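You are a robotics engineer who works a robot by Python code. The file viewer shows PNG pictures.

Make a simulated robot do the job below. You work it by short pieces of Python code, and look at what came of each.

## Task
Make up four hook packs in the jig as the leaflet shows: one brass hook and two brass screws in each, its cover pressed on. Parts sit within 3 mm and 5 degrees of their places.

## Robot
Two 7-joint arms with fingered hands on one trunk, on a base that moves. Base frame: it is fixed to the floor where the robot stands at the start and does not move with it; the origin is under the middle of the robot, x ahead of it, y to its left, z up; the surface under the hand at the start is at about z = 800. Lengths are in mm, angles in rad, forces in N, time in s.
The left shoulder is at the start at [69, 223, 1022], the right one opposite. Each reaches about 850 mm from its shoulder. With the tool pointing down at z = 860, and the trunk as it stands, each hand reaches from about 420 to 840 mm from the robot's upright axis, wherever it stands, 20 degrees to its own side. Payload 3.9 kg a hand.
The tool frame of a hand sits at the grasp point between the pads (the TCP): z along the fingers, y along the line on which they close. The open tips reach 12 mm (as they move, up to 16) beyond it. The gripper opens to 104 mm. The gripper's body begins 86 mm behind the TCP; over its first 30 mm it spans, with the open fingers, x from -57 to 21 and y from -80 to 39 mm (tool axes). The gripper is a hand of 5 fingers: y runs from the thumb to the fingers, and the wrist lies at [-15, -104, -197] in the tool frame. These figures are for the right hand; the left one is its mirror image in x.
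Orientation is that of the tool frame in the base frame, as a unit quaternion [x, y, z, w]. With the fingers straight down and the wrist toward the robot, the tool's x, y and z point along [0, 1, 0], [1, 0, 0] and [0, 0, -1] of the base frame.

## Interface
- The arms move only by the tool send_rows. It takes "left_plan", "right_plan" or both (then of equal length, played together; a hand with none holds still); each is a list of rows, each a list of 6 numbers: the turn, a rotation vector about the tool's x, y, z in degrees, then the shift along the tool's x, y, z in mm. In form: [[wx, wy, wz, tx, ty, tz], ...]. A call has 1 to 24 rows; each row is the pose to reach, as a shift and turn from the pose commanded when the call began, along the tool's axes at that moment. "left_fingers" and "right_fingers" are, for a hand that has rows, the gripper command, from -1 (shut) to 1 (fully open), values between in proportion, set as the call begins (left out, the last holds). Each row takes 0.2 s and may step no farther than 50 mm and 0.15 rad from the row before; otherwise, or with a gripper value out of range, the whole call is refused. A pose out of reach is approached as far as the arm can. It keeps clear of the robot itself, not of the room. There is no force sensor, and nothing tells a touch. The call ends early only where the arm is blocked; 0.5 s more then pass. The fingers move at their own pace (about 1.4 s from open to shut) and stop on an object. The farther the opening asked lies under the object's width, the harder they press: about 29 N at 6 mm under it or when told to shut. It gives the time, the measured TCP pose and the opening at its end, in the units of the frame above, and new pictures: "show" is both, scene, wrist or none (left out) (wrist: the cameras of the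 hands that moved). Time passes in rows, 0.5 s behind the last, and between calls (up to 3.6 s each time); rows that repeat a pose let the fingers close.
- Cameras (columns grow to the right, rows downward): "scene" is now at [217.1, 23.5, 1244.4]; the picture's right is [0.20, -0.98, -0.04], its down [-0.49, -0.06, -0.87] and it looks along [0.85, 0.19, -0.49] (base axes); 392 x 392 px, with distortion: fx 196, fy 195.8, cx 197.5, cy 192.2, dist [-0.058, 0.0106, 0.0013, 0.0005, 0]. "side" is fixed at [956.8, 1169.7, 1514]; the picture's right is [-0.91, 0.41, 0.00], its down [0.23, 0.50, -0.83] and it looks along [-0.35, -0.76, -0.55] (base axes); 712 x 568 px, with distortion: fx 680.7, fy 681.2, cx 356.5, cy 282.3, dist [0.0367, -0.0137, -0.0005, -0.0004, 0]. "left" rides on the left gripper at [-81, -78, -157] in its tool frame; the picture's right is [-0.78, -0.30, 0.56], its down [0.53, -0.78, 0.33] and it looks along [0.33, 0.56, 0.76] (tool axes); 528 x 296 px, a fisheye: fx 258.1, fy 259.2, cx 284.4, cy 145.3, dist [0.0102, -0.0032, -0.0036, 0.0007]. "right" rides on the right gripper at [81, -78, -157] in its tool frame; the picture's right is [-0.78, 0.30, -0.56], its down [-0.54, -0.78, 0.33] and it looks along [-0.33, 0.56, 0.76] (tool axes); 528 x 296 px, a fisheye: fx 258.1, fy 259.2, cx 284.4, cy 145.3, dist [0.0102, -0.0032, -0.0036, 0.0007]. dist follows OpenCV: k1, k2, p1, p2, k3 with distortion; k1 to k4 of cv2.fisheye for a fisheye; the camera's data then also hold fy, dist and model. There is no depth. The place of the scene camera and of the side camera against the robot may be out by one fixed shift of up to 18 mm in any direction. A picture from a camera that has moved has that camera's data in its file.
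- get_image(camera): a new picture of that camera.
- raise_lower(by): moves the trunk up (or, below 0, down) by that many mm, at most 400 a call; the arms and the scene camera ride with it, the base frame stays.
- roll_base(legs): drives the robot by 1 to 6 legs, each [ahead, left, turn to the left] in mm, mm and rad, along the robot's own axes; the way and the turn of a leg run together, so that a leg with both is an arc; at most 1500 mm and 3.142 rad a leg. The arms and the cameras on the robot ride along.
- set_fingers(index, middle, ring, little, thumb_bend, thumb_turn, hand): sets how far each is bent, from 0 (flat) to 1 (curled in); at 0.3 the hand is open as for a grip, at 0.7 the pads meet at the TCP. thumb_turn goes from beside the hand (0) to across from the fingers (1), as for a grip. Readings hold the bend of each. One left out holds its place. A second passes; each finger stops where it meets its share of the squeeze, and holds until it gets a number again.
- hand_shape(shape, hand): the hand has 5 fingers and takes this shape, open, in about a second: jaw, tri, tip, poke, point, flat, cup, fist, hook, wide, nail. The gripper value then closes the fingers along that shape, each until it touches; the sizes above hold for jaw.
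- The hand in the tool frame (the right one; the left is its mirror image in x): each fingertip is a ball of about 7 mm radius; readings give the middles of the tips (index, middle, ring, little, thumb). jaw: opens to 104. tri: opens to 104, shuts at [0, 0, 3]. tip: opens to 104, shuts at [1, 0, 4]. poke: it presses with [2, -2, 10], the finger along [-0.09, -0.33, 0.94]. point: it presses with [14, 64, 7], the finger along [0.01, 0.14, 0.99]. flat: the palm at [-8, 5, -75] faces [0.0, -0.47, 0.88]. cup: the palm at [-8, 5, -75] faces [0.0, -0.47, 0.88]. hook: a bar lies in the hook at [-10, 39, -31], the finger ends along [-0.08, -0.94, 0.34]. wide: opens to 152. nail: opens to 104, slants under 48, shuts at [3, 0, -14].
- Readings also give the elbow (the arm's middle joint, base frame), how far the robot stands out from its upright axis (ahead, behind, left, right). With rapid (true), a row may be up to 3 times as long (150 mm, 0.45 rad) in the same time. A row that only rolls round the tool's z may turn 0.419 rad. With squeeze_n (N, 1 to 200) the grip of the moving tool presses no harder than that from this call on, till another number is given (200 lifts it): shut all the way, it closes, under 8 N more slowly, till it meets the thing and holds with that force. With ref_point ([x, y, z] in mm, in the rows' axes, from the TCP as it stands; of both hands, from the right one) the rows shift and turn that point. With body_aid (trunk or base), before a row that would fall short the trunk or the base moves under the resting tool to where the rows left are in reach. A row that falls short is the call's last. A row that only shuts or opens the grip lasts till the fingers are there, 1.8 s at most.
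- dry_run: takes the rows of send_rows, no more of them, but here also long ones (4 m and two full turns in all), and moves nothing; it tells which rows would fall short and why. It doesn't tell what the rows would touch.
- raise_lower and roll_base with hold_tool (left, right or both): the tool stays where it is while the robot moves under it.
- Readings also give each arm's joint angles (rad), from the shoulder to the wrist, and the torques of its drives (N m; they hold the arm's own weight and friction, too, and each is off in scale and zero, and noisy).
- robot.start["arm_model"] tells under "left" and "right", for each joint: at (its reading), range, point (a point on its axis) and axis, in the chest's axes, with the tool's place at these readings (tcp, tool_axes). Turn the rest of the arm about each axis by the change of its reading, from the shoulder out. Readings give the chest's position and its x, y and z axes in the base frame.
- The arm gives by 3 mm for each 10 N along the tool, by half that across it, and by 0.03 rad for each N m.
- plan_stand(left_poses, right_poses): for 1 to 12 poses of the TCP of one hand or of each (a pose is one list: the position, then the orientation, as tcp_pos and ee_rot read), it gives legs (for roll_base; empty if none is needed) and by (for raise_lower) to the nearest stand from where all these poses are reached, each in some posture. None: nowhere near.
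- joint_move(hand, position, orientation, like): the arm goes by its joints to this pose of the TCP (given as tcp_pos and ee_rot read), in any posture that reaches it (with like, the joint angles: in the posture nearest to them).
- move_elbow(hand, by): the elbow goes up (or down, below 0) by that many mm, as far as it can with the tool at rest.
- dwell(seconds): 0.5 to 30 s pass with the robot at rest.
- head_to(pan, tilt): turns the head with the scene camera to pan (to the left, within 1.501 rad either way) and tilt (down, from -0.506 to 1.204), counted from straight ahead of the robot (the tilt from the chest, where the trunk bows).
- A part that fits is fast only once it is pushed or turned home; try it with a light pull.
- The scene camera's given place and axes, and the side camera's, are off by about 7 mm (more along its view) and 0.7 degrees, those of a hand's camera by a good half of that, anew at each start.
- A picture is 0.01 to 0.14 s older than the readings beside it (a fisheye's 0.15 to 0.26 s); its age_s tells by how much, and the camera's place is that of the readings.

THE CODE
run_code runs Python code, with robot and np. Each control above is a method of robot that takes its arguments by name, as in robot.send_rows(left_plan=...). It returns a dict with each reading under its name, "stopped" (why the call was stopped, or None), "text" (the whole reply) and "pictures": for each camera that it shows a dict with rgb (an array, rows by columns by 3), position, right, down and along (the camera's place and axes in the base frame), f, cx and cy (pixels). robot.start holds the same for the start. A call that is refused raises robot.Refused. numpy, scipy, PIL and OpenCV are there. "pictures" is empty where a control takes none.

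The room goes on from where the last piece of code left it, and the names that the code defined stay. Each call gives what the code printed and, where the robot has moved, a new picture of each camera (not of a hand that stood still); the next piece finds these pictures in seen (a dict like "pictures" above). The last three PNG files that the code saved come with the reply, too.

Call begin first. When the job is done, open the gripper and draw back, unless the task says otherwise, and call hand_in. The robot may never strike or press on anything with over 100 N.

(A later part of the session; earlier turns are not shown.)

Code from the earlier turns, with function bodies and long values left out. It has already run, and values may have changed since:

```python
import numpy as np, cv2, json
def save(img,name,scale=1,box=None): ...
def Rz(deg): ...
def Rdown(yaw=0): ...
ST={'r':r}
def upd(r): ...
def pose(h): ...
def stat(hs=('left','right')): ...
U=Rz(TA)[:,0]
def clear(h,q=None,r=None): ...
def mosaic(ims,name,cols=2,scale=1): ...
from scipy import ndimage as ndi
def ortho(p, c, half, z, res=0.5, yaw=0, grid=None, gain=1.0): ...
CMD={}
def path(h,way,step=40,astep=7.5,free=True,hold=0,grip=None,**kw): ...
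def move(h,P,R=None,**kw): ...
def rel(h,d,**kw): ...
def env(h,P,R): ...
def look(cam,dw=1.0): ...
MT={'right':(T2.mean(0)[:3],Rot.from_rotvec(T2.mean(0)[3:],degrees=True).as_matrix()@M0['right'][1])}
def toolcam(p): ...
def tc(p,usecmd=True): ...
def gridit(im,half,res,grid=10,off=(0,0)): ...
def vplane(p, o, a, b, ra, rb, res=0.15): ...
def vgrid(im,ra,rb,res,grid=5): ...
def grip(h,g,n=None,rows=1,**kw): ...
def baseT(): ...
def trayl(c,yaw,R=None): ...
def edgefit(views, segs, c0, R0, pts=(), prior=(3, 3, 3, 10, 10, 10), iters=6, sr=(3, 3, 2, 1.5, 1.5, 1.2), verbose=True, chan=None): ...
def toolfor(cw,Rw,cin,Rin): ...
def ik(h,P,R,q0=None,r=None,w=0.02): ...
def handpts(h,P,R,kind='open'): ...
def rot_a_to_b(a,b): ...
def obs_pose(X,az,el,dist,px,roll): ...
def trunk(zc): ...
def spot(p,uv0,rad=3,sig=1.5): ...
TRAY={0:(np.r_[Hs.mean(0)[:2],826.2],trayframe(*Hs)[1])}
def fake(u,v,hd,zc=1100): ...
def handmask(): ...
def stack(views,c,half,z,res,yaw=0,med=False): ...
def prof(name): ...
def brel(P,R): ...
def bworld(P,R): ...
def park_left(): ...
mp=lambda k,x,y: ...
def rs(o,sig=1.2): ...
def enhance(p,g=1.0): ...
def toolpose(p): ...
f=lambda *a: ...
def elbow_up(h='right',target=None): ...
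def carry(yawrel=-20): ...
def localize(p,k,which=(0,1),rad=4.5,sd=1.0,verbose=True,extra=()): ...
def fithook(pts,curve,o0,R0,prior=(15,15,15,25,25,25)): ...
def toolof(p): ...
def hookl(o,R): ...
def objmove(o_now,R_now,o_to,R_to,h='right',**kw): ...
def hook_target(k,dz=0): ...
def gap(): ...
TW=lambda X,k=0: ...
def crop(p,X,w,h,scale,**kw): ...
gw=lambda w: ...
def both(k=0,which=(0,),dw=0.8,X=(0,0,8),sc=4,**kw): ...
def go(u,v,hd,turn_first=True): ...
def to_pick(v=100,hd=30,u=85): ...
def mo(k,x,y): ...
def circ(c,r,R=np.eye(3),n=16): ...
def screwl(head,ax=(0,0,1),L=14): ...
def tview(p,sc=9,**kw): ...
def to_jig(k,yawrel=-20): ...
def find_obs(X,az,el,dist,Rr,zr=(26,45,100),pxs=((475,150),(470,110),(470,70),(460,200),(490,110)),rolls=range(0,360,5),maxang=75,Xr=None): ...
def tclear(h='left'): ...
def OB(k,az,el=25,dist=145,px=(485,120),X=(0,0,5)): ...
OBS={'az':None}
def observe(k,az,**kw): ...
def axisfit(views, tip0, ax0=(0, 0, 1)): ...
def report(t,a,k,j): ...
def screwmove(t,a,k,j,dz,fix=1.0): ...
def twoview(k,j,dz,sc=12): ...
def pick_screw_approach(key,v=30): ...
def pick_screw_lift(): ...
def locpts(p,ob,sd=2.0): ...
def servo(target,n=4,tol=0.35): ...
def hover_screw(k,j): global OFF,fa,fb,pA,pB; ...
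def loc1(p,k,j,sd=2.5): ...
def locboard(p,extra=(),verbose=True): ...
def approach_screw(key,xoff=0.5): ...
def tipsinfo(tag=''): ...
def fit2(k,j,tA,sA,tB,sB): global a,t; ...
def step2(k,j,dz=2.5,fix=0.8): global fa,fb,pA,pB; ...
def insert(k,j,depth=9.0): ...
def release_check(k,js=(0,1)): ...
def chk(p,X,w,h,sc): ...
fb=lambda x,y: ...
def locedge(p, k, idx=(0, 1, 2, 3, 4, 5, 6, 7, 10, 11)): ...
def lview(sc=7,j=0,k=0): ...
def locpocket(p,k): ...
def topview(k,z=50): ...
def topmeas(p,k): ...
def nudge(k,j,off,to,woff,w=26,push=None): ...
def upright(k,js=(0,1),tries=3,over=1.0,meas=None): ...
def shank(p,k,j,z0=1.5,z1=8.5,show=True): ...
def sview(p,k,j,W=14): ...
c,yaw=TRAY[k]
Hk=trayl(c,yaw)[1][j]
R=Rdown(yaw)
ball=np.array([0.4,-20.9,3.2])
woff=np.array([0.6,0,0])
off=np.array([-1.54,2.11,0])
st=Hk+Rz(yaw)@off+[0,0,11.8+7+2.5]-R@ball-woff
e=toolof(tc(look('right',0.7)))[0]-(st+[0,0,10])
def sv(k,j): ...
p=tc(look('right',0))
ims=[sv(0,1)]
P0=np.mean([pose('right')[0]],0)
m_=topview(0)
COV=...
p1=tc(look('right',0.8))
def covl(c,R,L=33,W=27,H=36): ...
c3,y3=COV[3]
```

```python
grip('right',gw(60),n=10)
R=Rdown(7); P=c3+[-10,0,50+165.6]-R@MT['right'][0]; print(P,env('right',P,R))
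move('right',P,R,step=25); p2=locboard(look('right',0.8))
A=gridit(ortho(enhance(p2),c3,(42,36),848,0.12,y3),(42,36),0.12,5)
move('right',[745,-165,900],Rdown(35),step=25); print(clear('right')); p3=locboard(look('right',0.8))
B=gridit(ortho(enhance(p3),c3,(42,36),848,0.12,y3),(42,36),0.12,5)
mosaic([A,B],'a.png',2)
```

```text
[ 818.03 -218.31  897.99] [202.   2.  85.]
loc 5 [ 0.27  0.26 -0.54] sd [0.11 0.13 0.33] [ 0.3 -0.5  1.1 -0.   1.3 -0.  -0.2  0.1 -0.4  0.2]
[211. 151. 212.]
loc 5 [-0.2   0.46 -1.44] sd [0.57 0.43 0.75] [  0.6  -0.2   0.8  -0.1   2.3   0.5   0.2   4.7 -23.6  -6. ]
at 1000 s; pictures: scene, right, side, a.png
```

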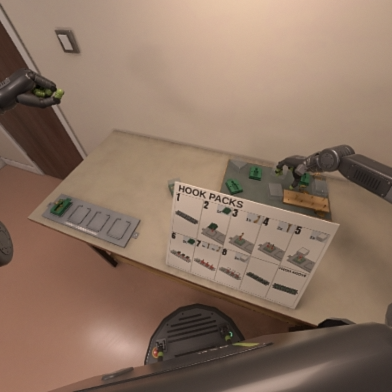

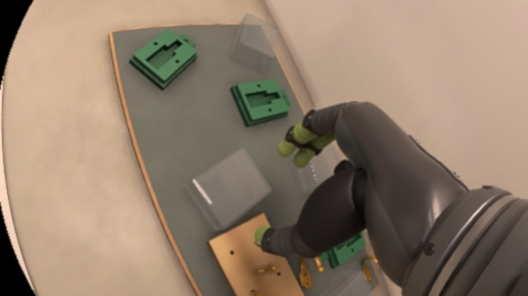

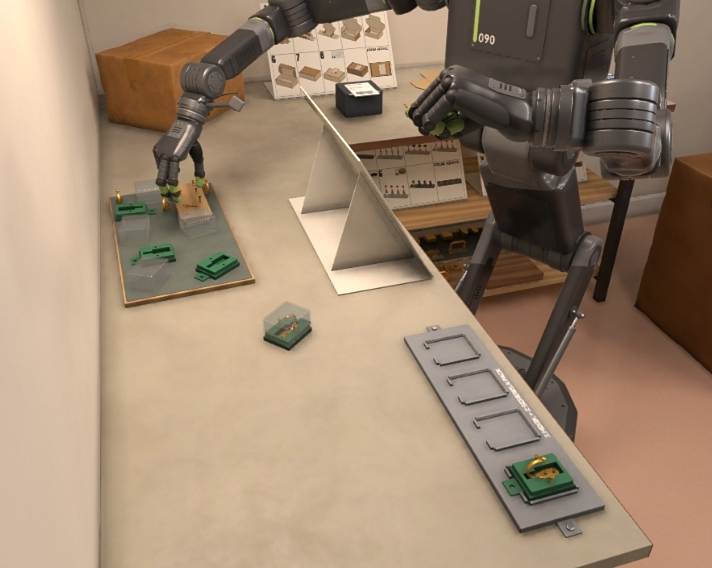

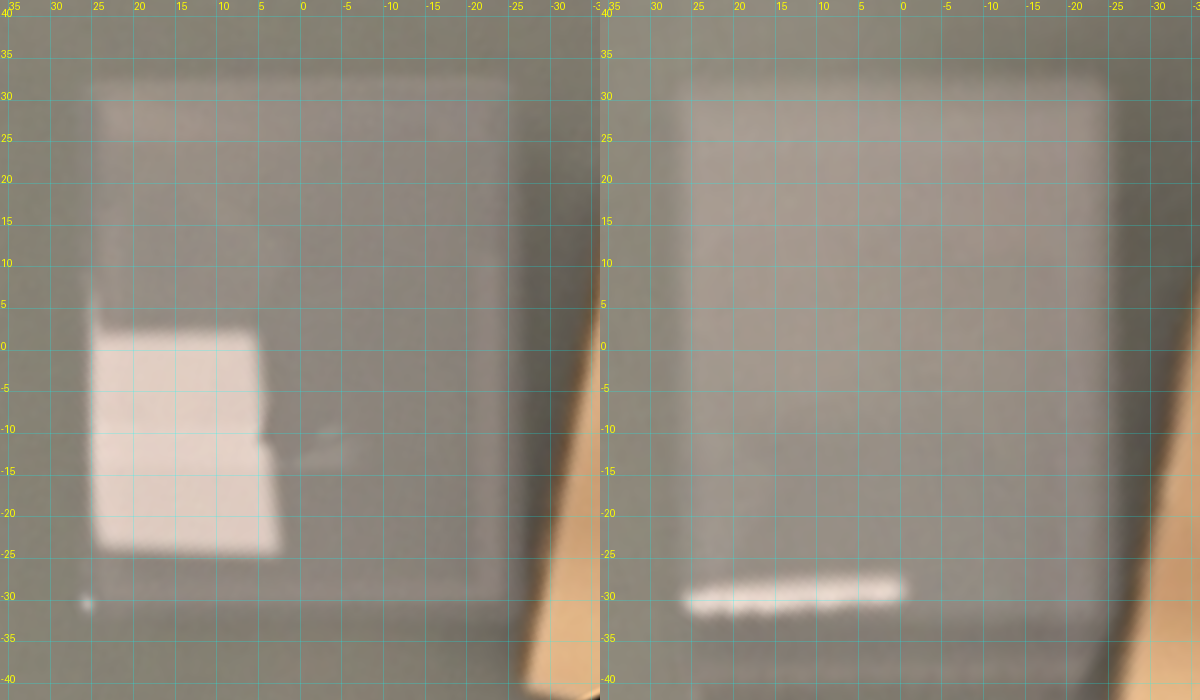

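```python
c3=c3+Rz(7)@[0.5,0.4,0]; COV[3]=(c3,7.)
grip('right',gw(80)); print(ST['r']['right_fingertips'],ST['r']['right_gripper_width'])
Rg=Rdown(7); T=c3+[0,0,-11]
move('right',T+[0,0,35],Rg,step=20); print(clear('right'))
q=locboard(look('right',0.7)); e=toolof(q)[0]-(T+[0,0,35]); print(e)
mosaic([crop(q,c3-[0,0,10],150,150,4,lines=covl(c3,Rz(7),32.5,26))[0]],'a.png',1)
```

```text
[[8.6, 46.6, 3.7], [-9.6, 47.3, 4.0], [-24.1, -7.0, -55.1], [-36.6, -7.6, -61.0], [-0.9, -48.7, 3.0]] 81.4
[187. 106. 167.]
loc 4 [ 0.02 -0.85  0.6 ] sd [0.41 0.27 0.61] [-0.1 -0.  -0.2 -0.   0.4  0.   0.2  0.1]
[-0.28 -0.67  0.46]
at 1003 s; pictures: scene, right, side, a.png
```

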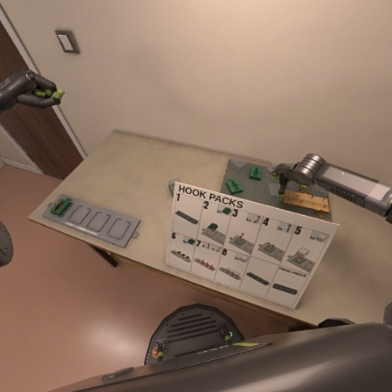

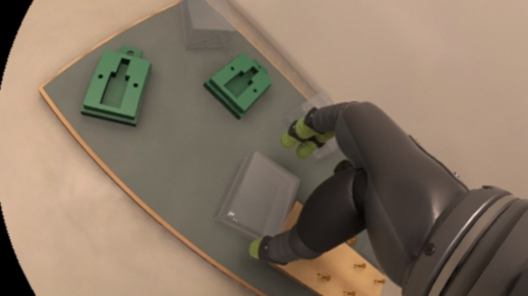

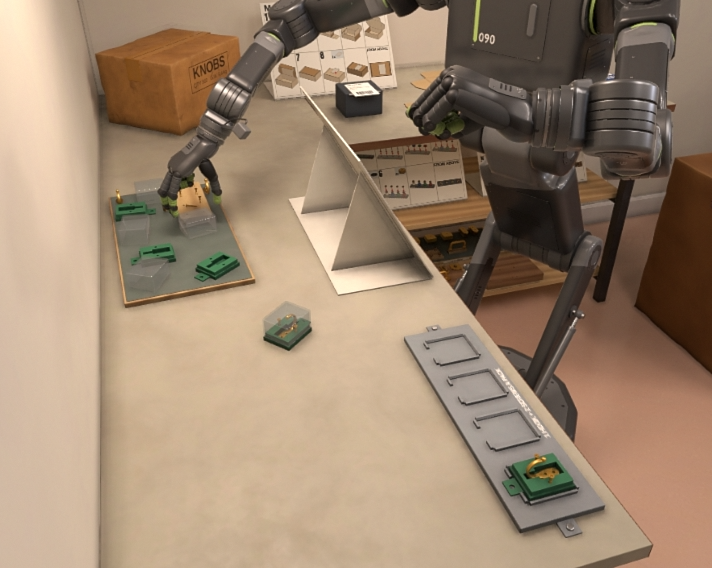

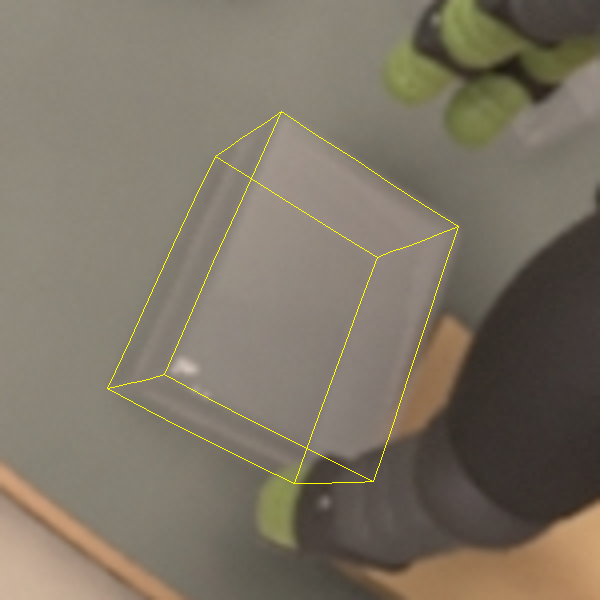

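```python
rel('right',np.array([0,0,-35])-e*0.7+Rg@[0.5,0,0],step=8); print(clear('right'))
q0=locboard(look('right',0.7)); Pt,Rt_=toolof(q0); print('tool-T',Pt-T)
grip('right',gw(56),n=8); upd(robot.dwell(seconds=1.0)); print(ST['r']['right_fingertips'],ST['r']['right_gripper_width'])
q1=locboard(look('right',0.7))
rel('right',[0,0,6],step=2); rel('right',[0,0,24],step=8)
q2=tc(look('right',0.7)); print(ST['r']['right_fingertips'],ST['r']['right_gripper_width'])
cin=Rt_.T@(c3-Pt); Rin=Rt_.T@Rz(7); print(cin)
ims=[]
for q in (q0,q1,q2):
    ims.append(crop(toolcam(q),cin+[0,0,12],140,140,4,lines=covl(cin,Rin,32.5,26))[0])
mosaic(ims,'a.png',3)
```

```text
[170.  89. 166.]
loc 3 [ 0.32 -0.05  0.56] sd [0.43 0.33 0.62] [ 0.  -0.1 -0.1 -0.1  0.2  0.2]
tool-T [-0.08  0.61 -0.12]
[[9.1, 38.3, 3.8], [-9.1, 37.9, 4.3], [-25.3, -6.2, -63.9], [-37.4, -5.9, -69.7], [-0.3, -38.6, 3.2]] 61.5
loc 3 [ 0.35 -0.08  0.58] sd [0.43 0.33 0.62] [ 0.  -0.1 -0.1 -0.   0.2  0.1]
[[9.1, 38.3, 3.8], [-9.1, 37.9, 4.3], [-25.4, -4.2, -66.3], [-37.4, -6.4, -70.9], [-0.3, -38.6, 3.2]] 61.5
[ -0.61  -0.05 -11.12]
Traceback (most recent call last):
  File "code120", line 11, in <module>
    ims.append(crop(toolcam(q),cin+[0,0,12],140,140,4,lines=covl(cin,Rin,32.5,26))[0])
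                    ~~~~~~~^^^
  File "code22", line 27, in toolcam
    q=camat(p['cam'],np.zeros(3),np.eye(3),MT); q['rgb']=p['rgb']; return q
  File "code15", line 7, in camat
    t,Rc=(M or M0)[h]; p=dict(s['pictures'][h]); p['position']=np.array(P)+R@t; p['right'],p['down'],p['along']=(R@Rc).T; return p
                              ~^^^^^^^^^^^^
TypeError: 'float' object is not subscriptable
at 1010 s; pictures: scene, right, side
```

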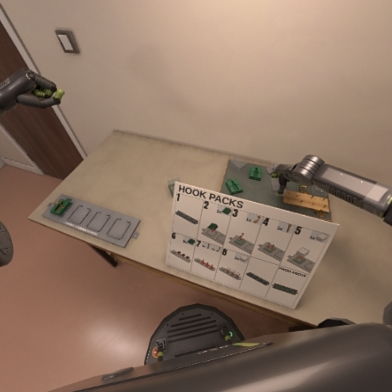

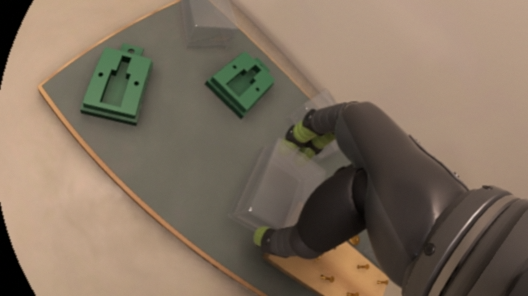

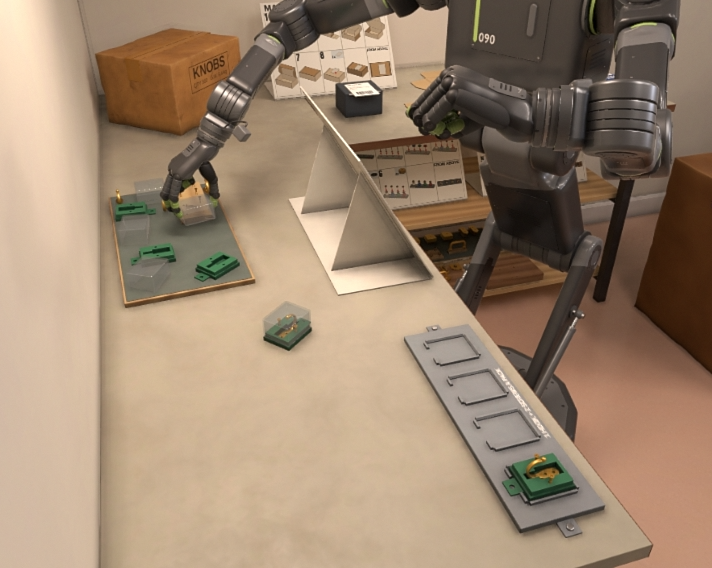

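```python
s=robot.start
ims=[]
for q in (q0,q1,q2):
    ims.append(crop(toolcam(q),cin+[0,0,12],140,140,4,lines=covl(cin,Rin,32.5,26))[0])
mosaic(ims,'a.png',3)
```

```text
at 1010 s; pictures: a.png
```

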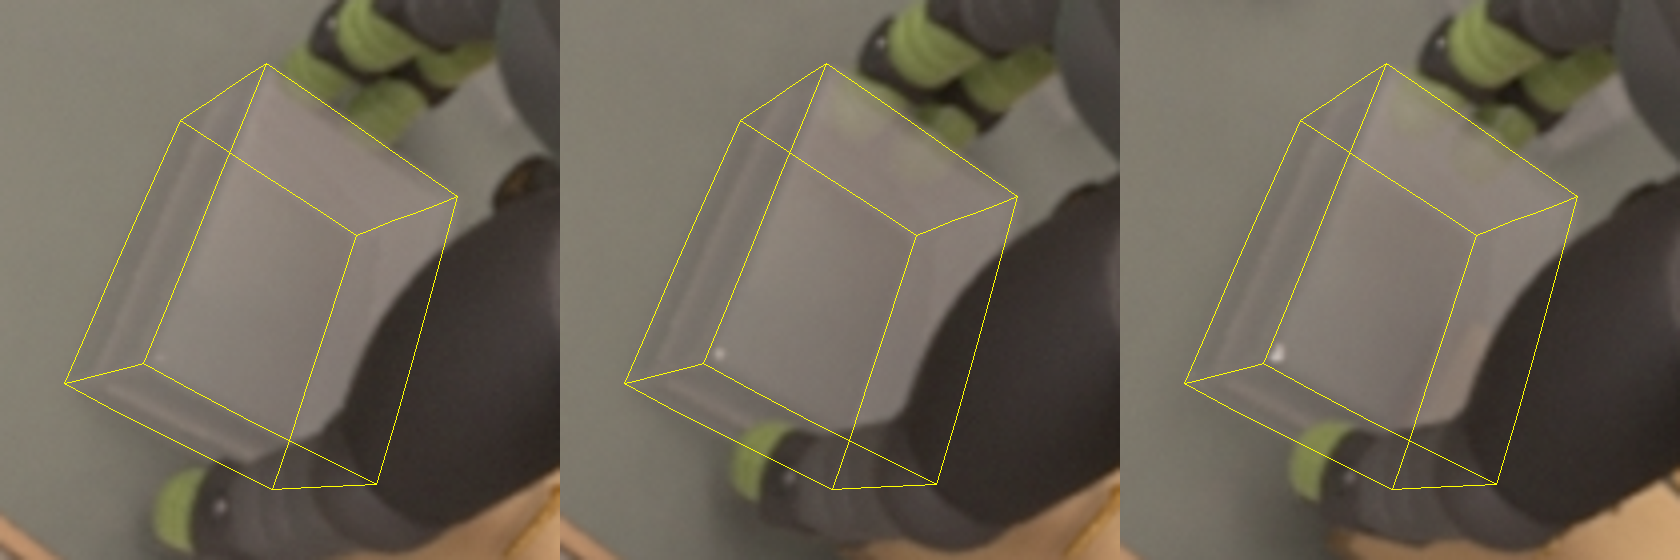

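```python
rel('right',[0,0,60],step=15)
to_jig(0)
c,yaw=TRAY[0]
def covpose(k,zb):  # cover's bottom zb above tray top
    c,yaw=TRAY[k]; return toolfor(c+[0,0,zb+36],Rz(yaw),cin,Rin)
P,R=covpose(0,40)
path('right',[(P+[0,-10,80],R),(P,None)],step=25)
print(ST['r']['right_fingertips'],ST['r']['right_gripper_width'])
pr=tc(look('right',0.8))
pA=tc(observe(0,74,dist=170,X=(0,0,20))); print(gap())
Pt,Rt_=toolof(pr); cw=Pt+Rt_@cin; Rw=Rt_@Rin
mosaic([crop(toolcam(pr),cin+[0,0,12],140,140,4,lines=covl(cin,Rin,32.5,26))[0],crop(pA,TW((0,0,35)),180,240,3,lines=covl(cw,Rw,32.5,26)+trayl(c,yaw)[0][:1])[0]],'a.png',2)
```

```text
[[9.1, 38.3, 3.8], [-9.1, 37.9, 4.3], [-25.4, -4.2, -66.3], [-37.4, -6.4, -70.9], [0.1, -39.1, 3.0]] 62.6
43.519127812226685
at 1036 s; pictures: scene, right, left, side, a.png
```

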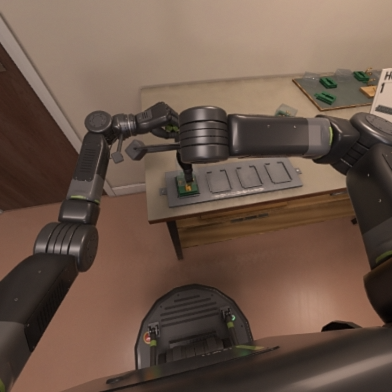

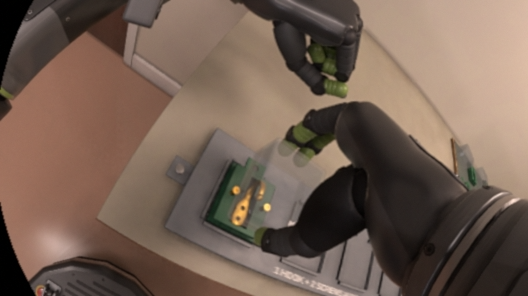

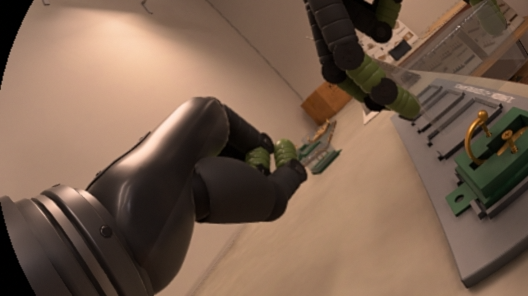

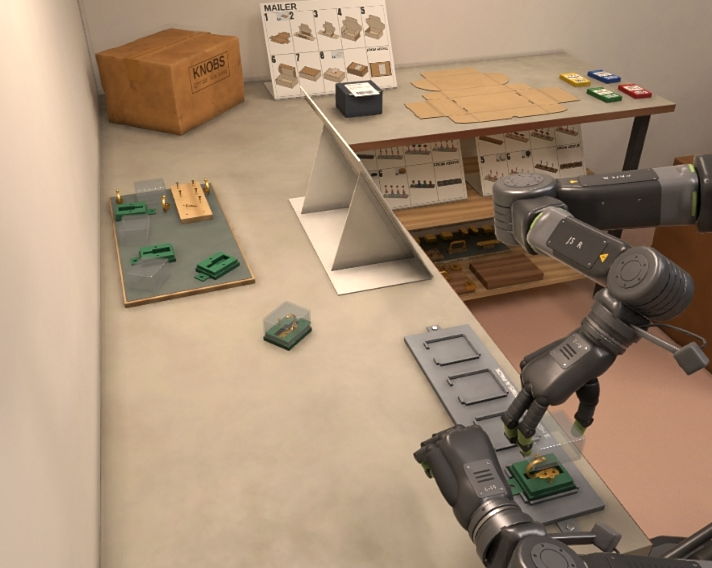

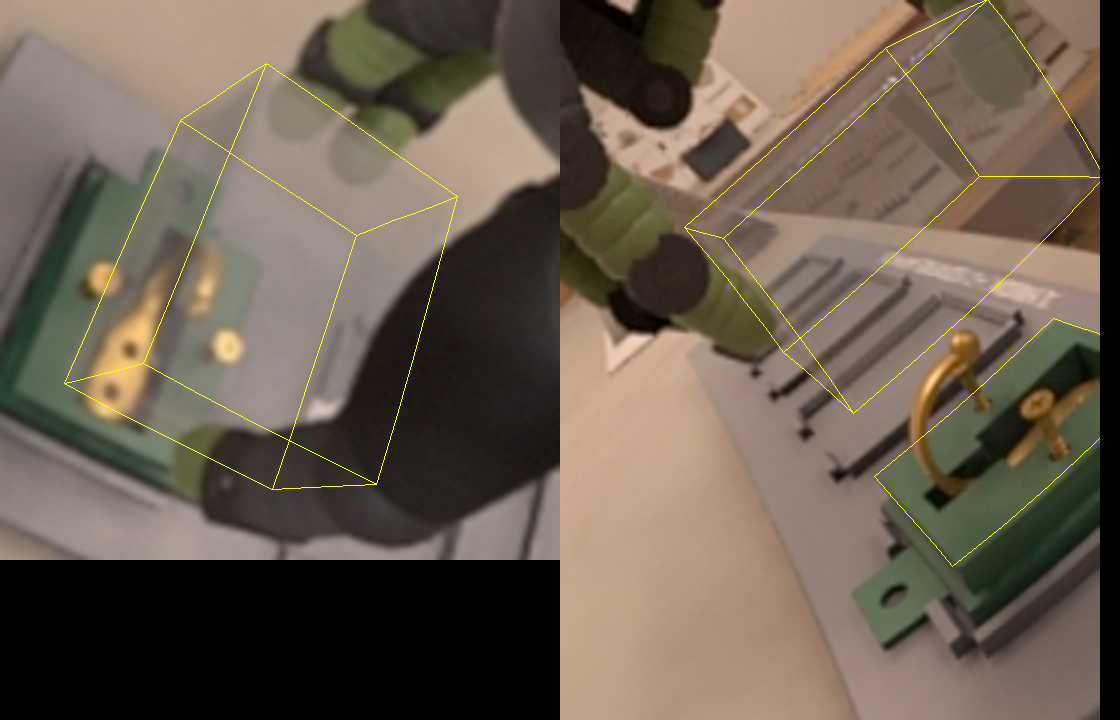

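```python
P,R=covpose(0,14); move('right',P,R,step=8)
pr=tc(look('right',0.8)); e=toolof(pr)[0]-P; print(e)
P,R=covpose(0,3.5); move('right',P-e*0.5,R,step=3,free=False)
def covviews(k,zb,order=(74,118)):
    out={}
    for az in order: out[az]=tc(observe(k,az,dist=175,X=(0,0,5),px=(465,130)))
    print('gap',gap())
    out['r']=tc(look('right',0)); return out
VW=covviews(0,3.5)
c,yaw=TRAY[0]
ims=[]
for az in (74,118):
    ims.append(crop(VW[az],TW((0,0,8)),140,150,5)[0])
mosaic(ims,'a.png',2)
ims=[]
for az in (74,118):
    ims.append(crop(VW[az],TW((0,0,8)),140,150,5,lines=covl(c+[0,0,39.5],Rz(yaw),32.5,26)+trayl(c,yaw)[0][:1])[0])
mosaic(ims,'b.png',2)
```

```text
[-1.04 -0.54 -0.74]
gap 56.356166737562376
at 1045 s; pictures: scene, right, left, side, a.png, b.png
```

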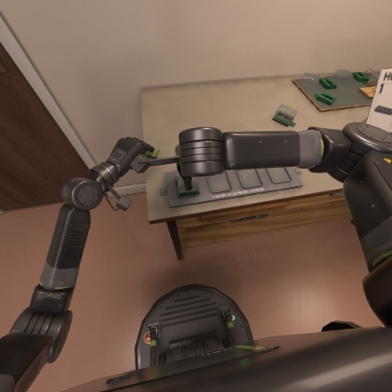

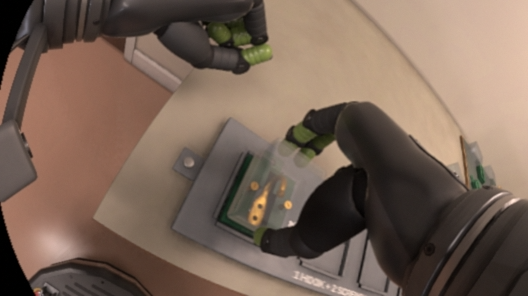

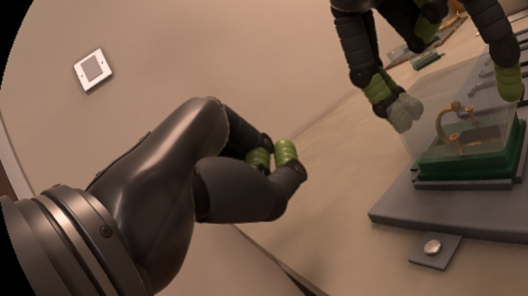

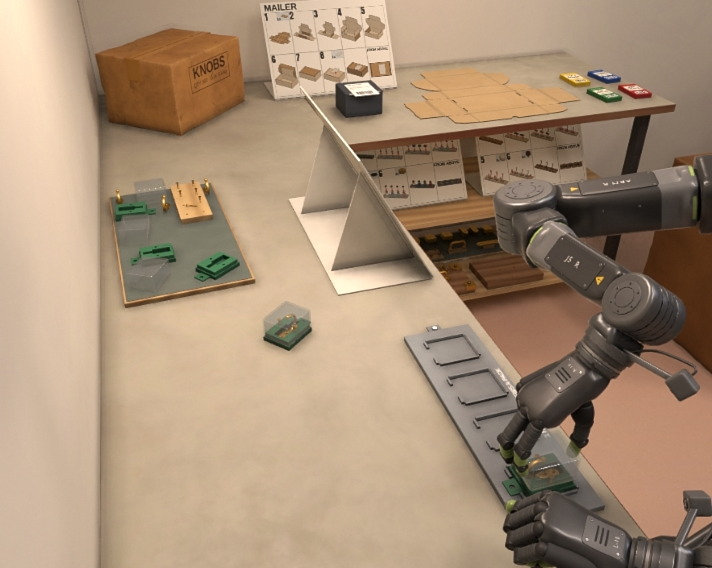

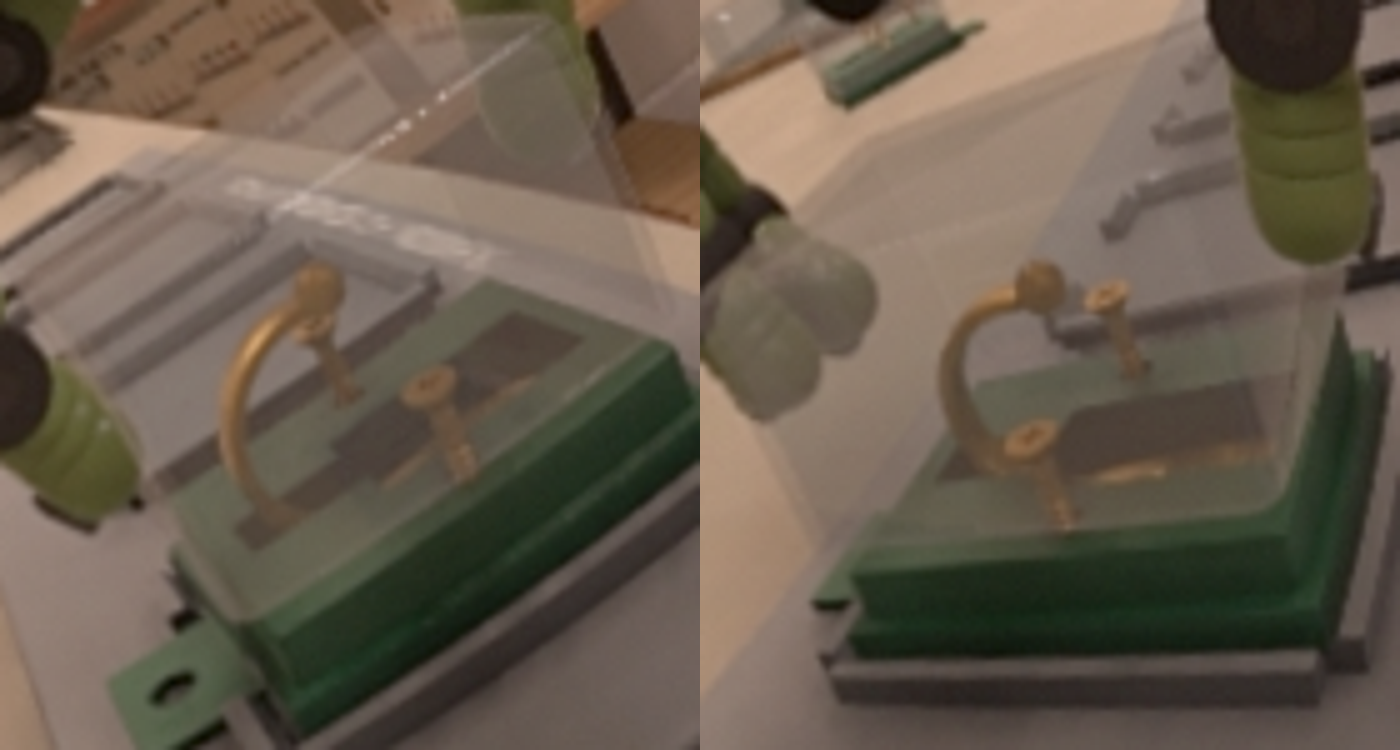

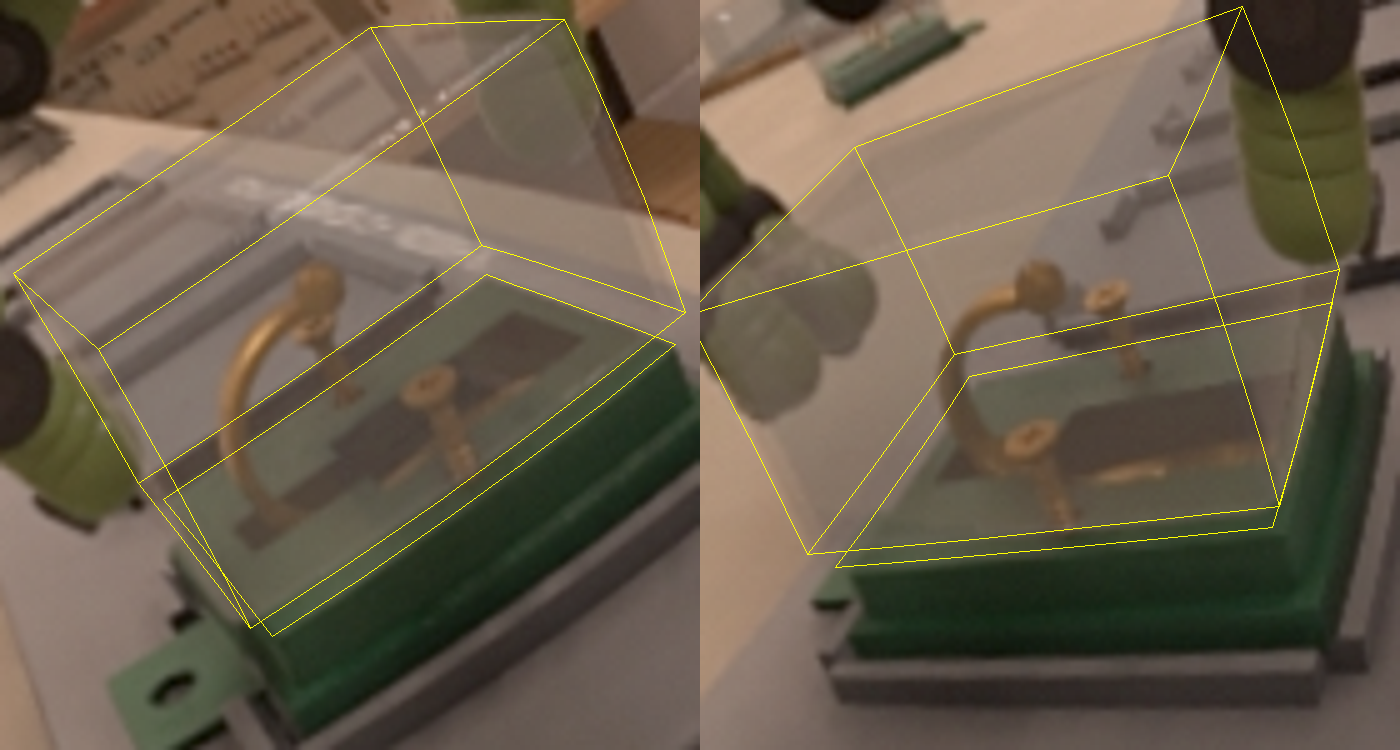

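```python
TS2=[((28,24.3,0),(-28,24.3,0)),((28,-24.3,0),(-28,-24.3,0)),((30.5,21,0),(30.5,-21,0)),((-30.5,21,0),(-30.5,-21,0)),
     ((6,-9.9,0),(-24,-9.9,0)),((6,9.9,0),(-24,9.9,0)),((-26,8,0),(-26,-8,0)),((26,3.5,0),(26,-3.5,0)),((24,4.8,0),(10,4.8,0)),((24,-4.8,0),(10,-4.8,0)),
     ((30.5,24.3,-1),(30.5,24.3,-7)),((-30.5,24.3,-1),(-30.5,24.3,-7))]
def camfit(p,k,idx,sr=(4,3,2,1.5,1.2)):
    c,yaw=TRAY[k]; c1,R1=edgefit([(p,list(idx))],TS2,c,Rz(yaw),prior=(1.5,1.5,1.,.02,.02,.02),verbose=True,sr=sr,iters=5)
    q=dict(p); q['position']=p['position']-(c1-c); q['loc']=c-c1; print('cam shift uvz',Rz(yaw).T@q['loc']); return q
def shifted(p,d):
    q=dict(p); q['position']=p['position']+np.array(d,float); return q
qa=camfit(shifted(VW[74],U*1.3),0,(1,3,4,6,7,9,11))
qb=camfit(shifted(VW[118],U*1.5),0,(1,2,3,4,6,9,10))
qr=camfit(shifted(VW['r'],U*0.7),0,(0,3,4,5,6,8))
ims=[]
for q in (qa,qb):
    im=vplane(enhance(q),c+Rz(yaw)@[0,25,0],-Rz(yaw)[:,0],np.array([0,0,1.]),(-42,42),(-12,20),0.07); ims.append(vgrid(im,(-42,42),(-12,20),0.07,5))
mosaic(ims,'a.png',1)
mosaic([crop(q,TW((0,0,8)),120,130,5,lines=covl(c+[0,0,39.5],Rz(yaw),32.5,26)+trayl(c,yaw)[0][:2])[0] for q in (qa,qb,qr)],'b.png',3)
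```

```text
edgefit n 17 rms 0.57 dx [ 1.17 -0.41 -0.28 -0.   -0.   -0.  ] sd [0.3  0.53 0.27 0.02 0.02 0.02]
cam shift uvz [-1.21  0.26  0.28]
edgefit n 14 rms 1.02 dx [ 1.06 -1.76 -1.79 -0.    0.    0.  ] sd [0.23 0.51 0.27 0.02 0.02 0.02]
cam shift uvz [-1.26  1.62  1.79]
edgefit n 16 rms 1.16 dx [-2.15  4.86  8.49 -0.   -0.   -0.  ] sd [0.33 0.6  1.4  0.02 0.02 0.02]
cam shift uvz [ 2.72 -4.57 -8.49]
at 1045 s; pictures: a.png, b.png
```

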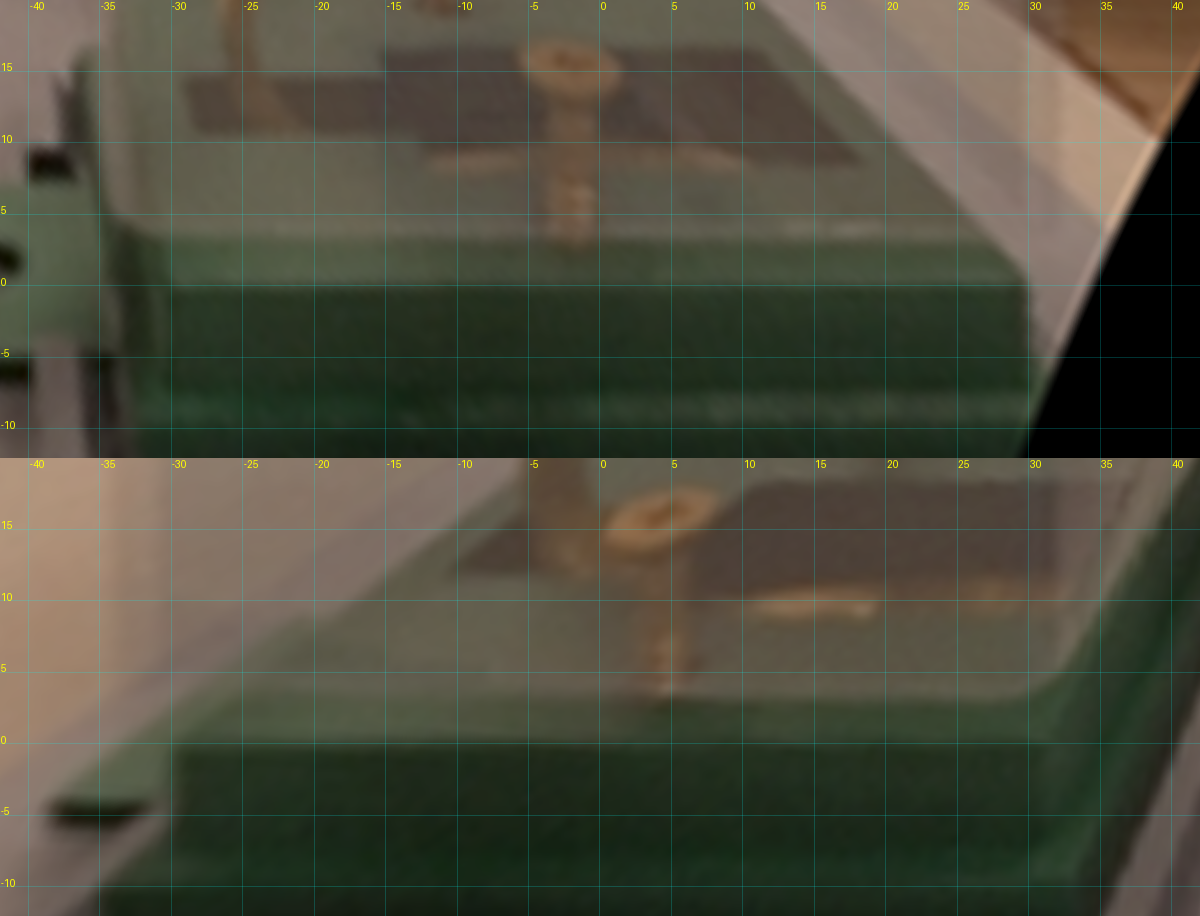

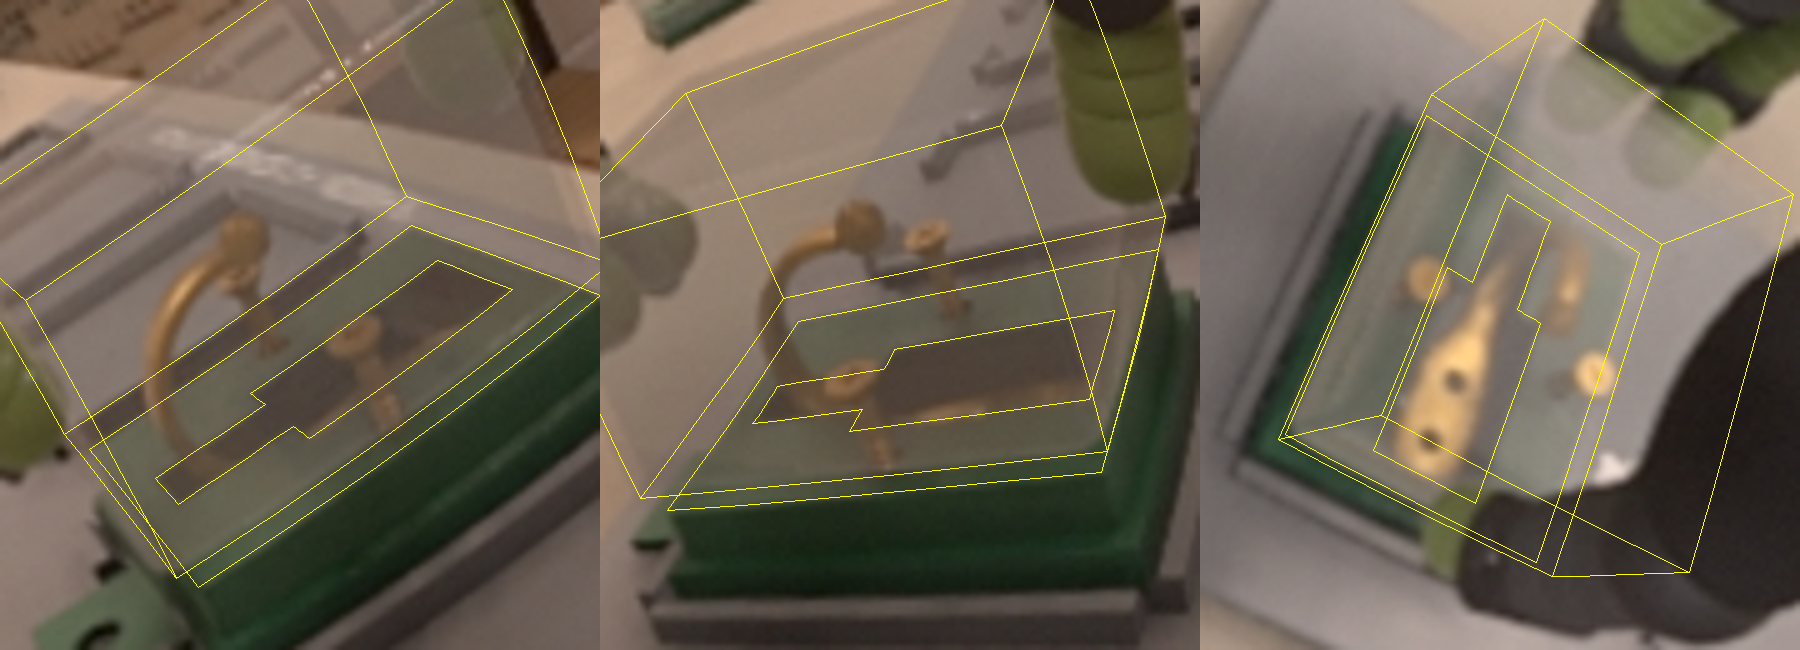

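```python
def lce(im,s2=25,g=6):
    f_=np.log(im.astype(float).mean(2)+10); d=ndi.gaussian_filter(f_,2)-ndi.gaussian_filter(f_,s2); return np.dstack([np.clip(128+d*g*255,0,255)]*3).astype(np.uint8)
ims=[]
for q in (qa,qb):
    im=vplane(q,c+Rz(yaw)@[0,25,0],-Rz(yaw)[:,0],np.array([0,0,1.]),(-42,42),(-10,45),0.1); ims.append(vgrid(lce(im,20,4),(-42,42),(-10,45),0.1,5))
mosaic(ims,'a.png',2)
qr=shifted(VW['r'],U*0.7)
im=ortho(qr,c,(42,36),c[2],0.1,yaw); im2=ortho(qr,c,(42,36),c[2]+3.5,0.1,yaw)
mosaic([gridit(np.clip(im*1.4,0,255),(42,36),0.1,5),gridit(lce(im2,20,4),(42,36),0.1,5)],'b.png',2)
```

```text
at 1045 s; pictures: a.png, b.png
```

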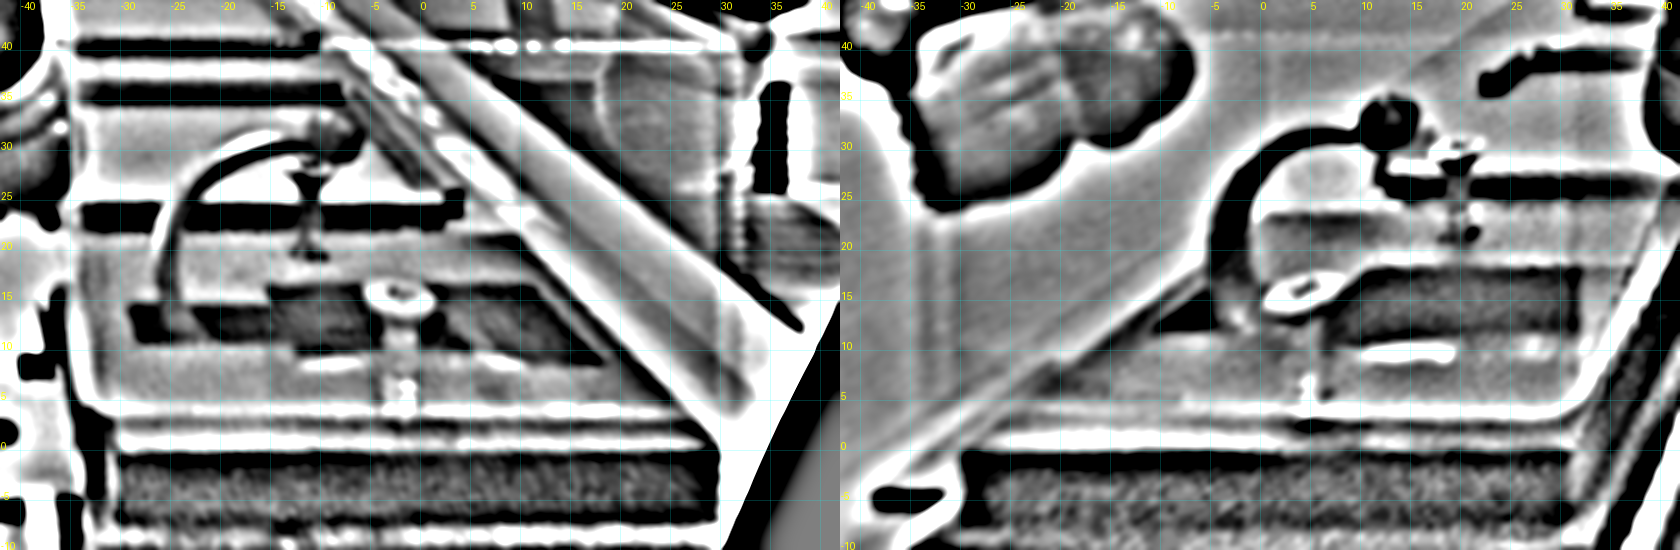

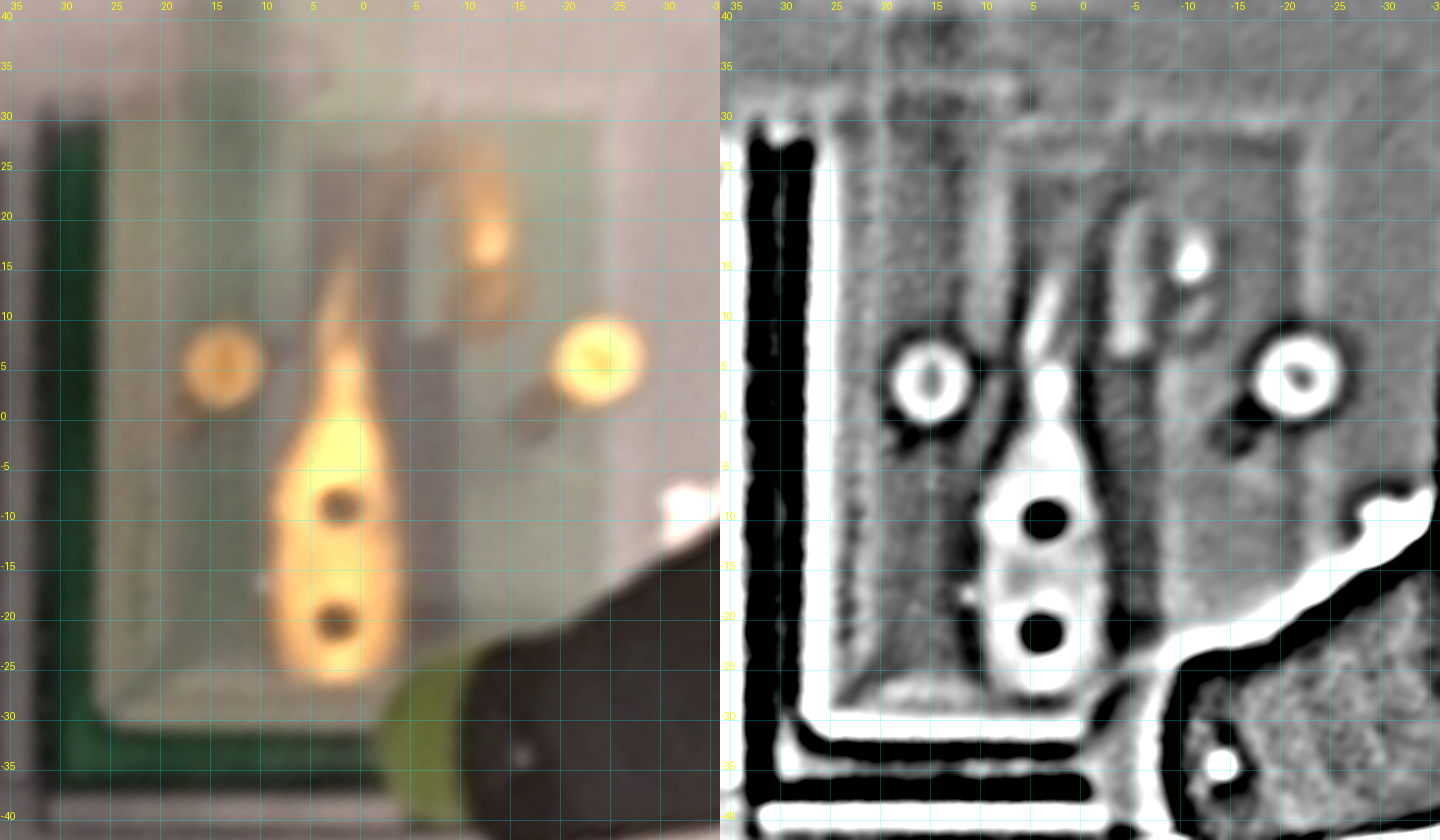

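```python
P,R=CMD['right']
path('right',[(P+Rz(yaw)@[-1.1,-0.3,0],Rz(0.4)@R)],step=1,free=False)
def sidev(q0,k=0,raw=False):
    c,yaw=TRAY[k]; q=dict(q0); q['rgb']=look('left',0.8)['rgb']
    im=vplane(enhance(q),c+Rz(yaw)@[0,26.5,0],-Rz(yaw)[:,0],np.array([0,0,1.]),(-42,42),(-14,42),0.14)
    return vgrid(im,(-42,42),(-14,42),0.14,5)
ims=[sidev(qb)]
for dz in (4.5,2.5):
    rel('right',[0,0,-dz],step=0.75); ims.append(sidev(qb)); print(pose('right')[0]-CMD['right'][0],ST['r']['right_fingertips'][0],ST['r']['right_fingertips'][4])
mosaic(ims,'a.png',3)
```

```text
[1.24 0.55 1.35] [9.1, 38.3, 3.8] [-1.0, -38.9, 3.7]
[-0.26  0.15 -0.05] [9.1, 38.3, 3.8] [0.8, -38.1, 2.7]
at 1050 s; pictures: scene, right, side, a.png
```

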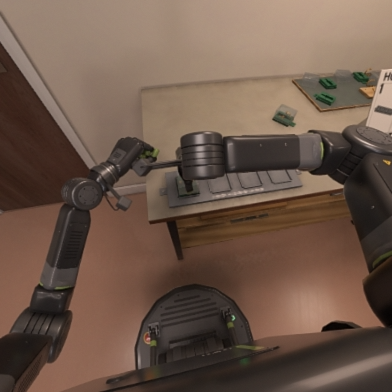

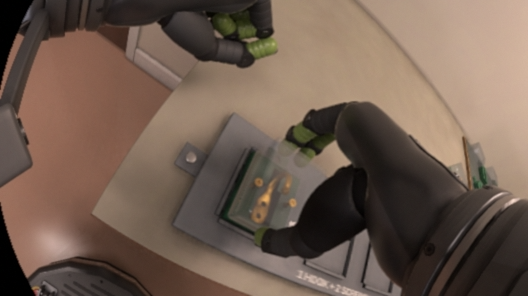

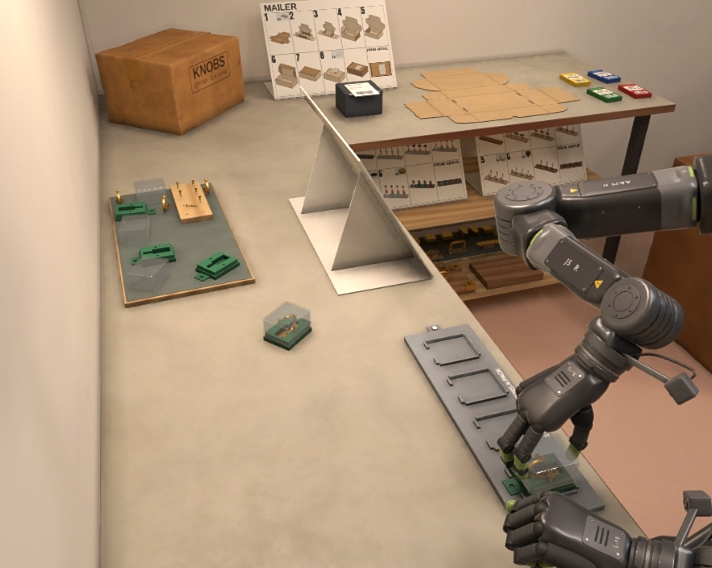

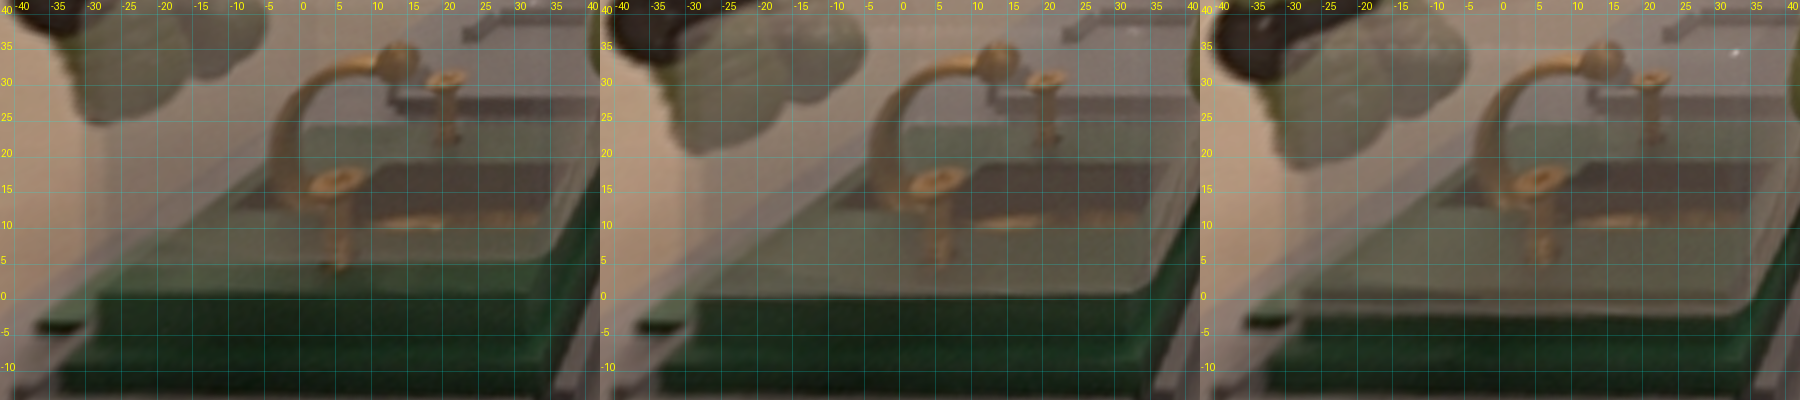

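```python
ims=[]
for d in ([0.4,0,-2.5],[0,0,-2.5],[0,0,-2.0]):
    rel('right',Rz(yaw)@d,step=0.6); ims.append(sidev(qb)); print(pose('right')[0]-CMD['right'][0],ST['r']['right_fingertips'][0],ST['r']['right_fingertips'][4])
mosaic(ims,'a.png',3)
```

```text
[-1.06 -0.3   0.15] [9.1, 38.3, 3.8] [0.8, -38.1, 2.7]
[-0.16 -0.2   1.15] [8.4, 38.8, 4.1] [-1.3, -38.8, 2.7]
[-1.16 -0.1   1.95] [8.4, 38.8, 4.1] [0.3, -39.5, 3.6]
at 1056 s; pictures: scene, right, side, a.png
```

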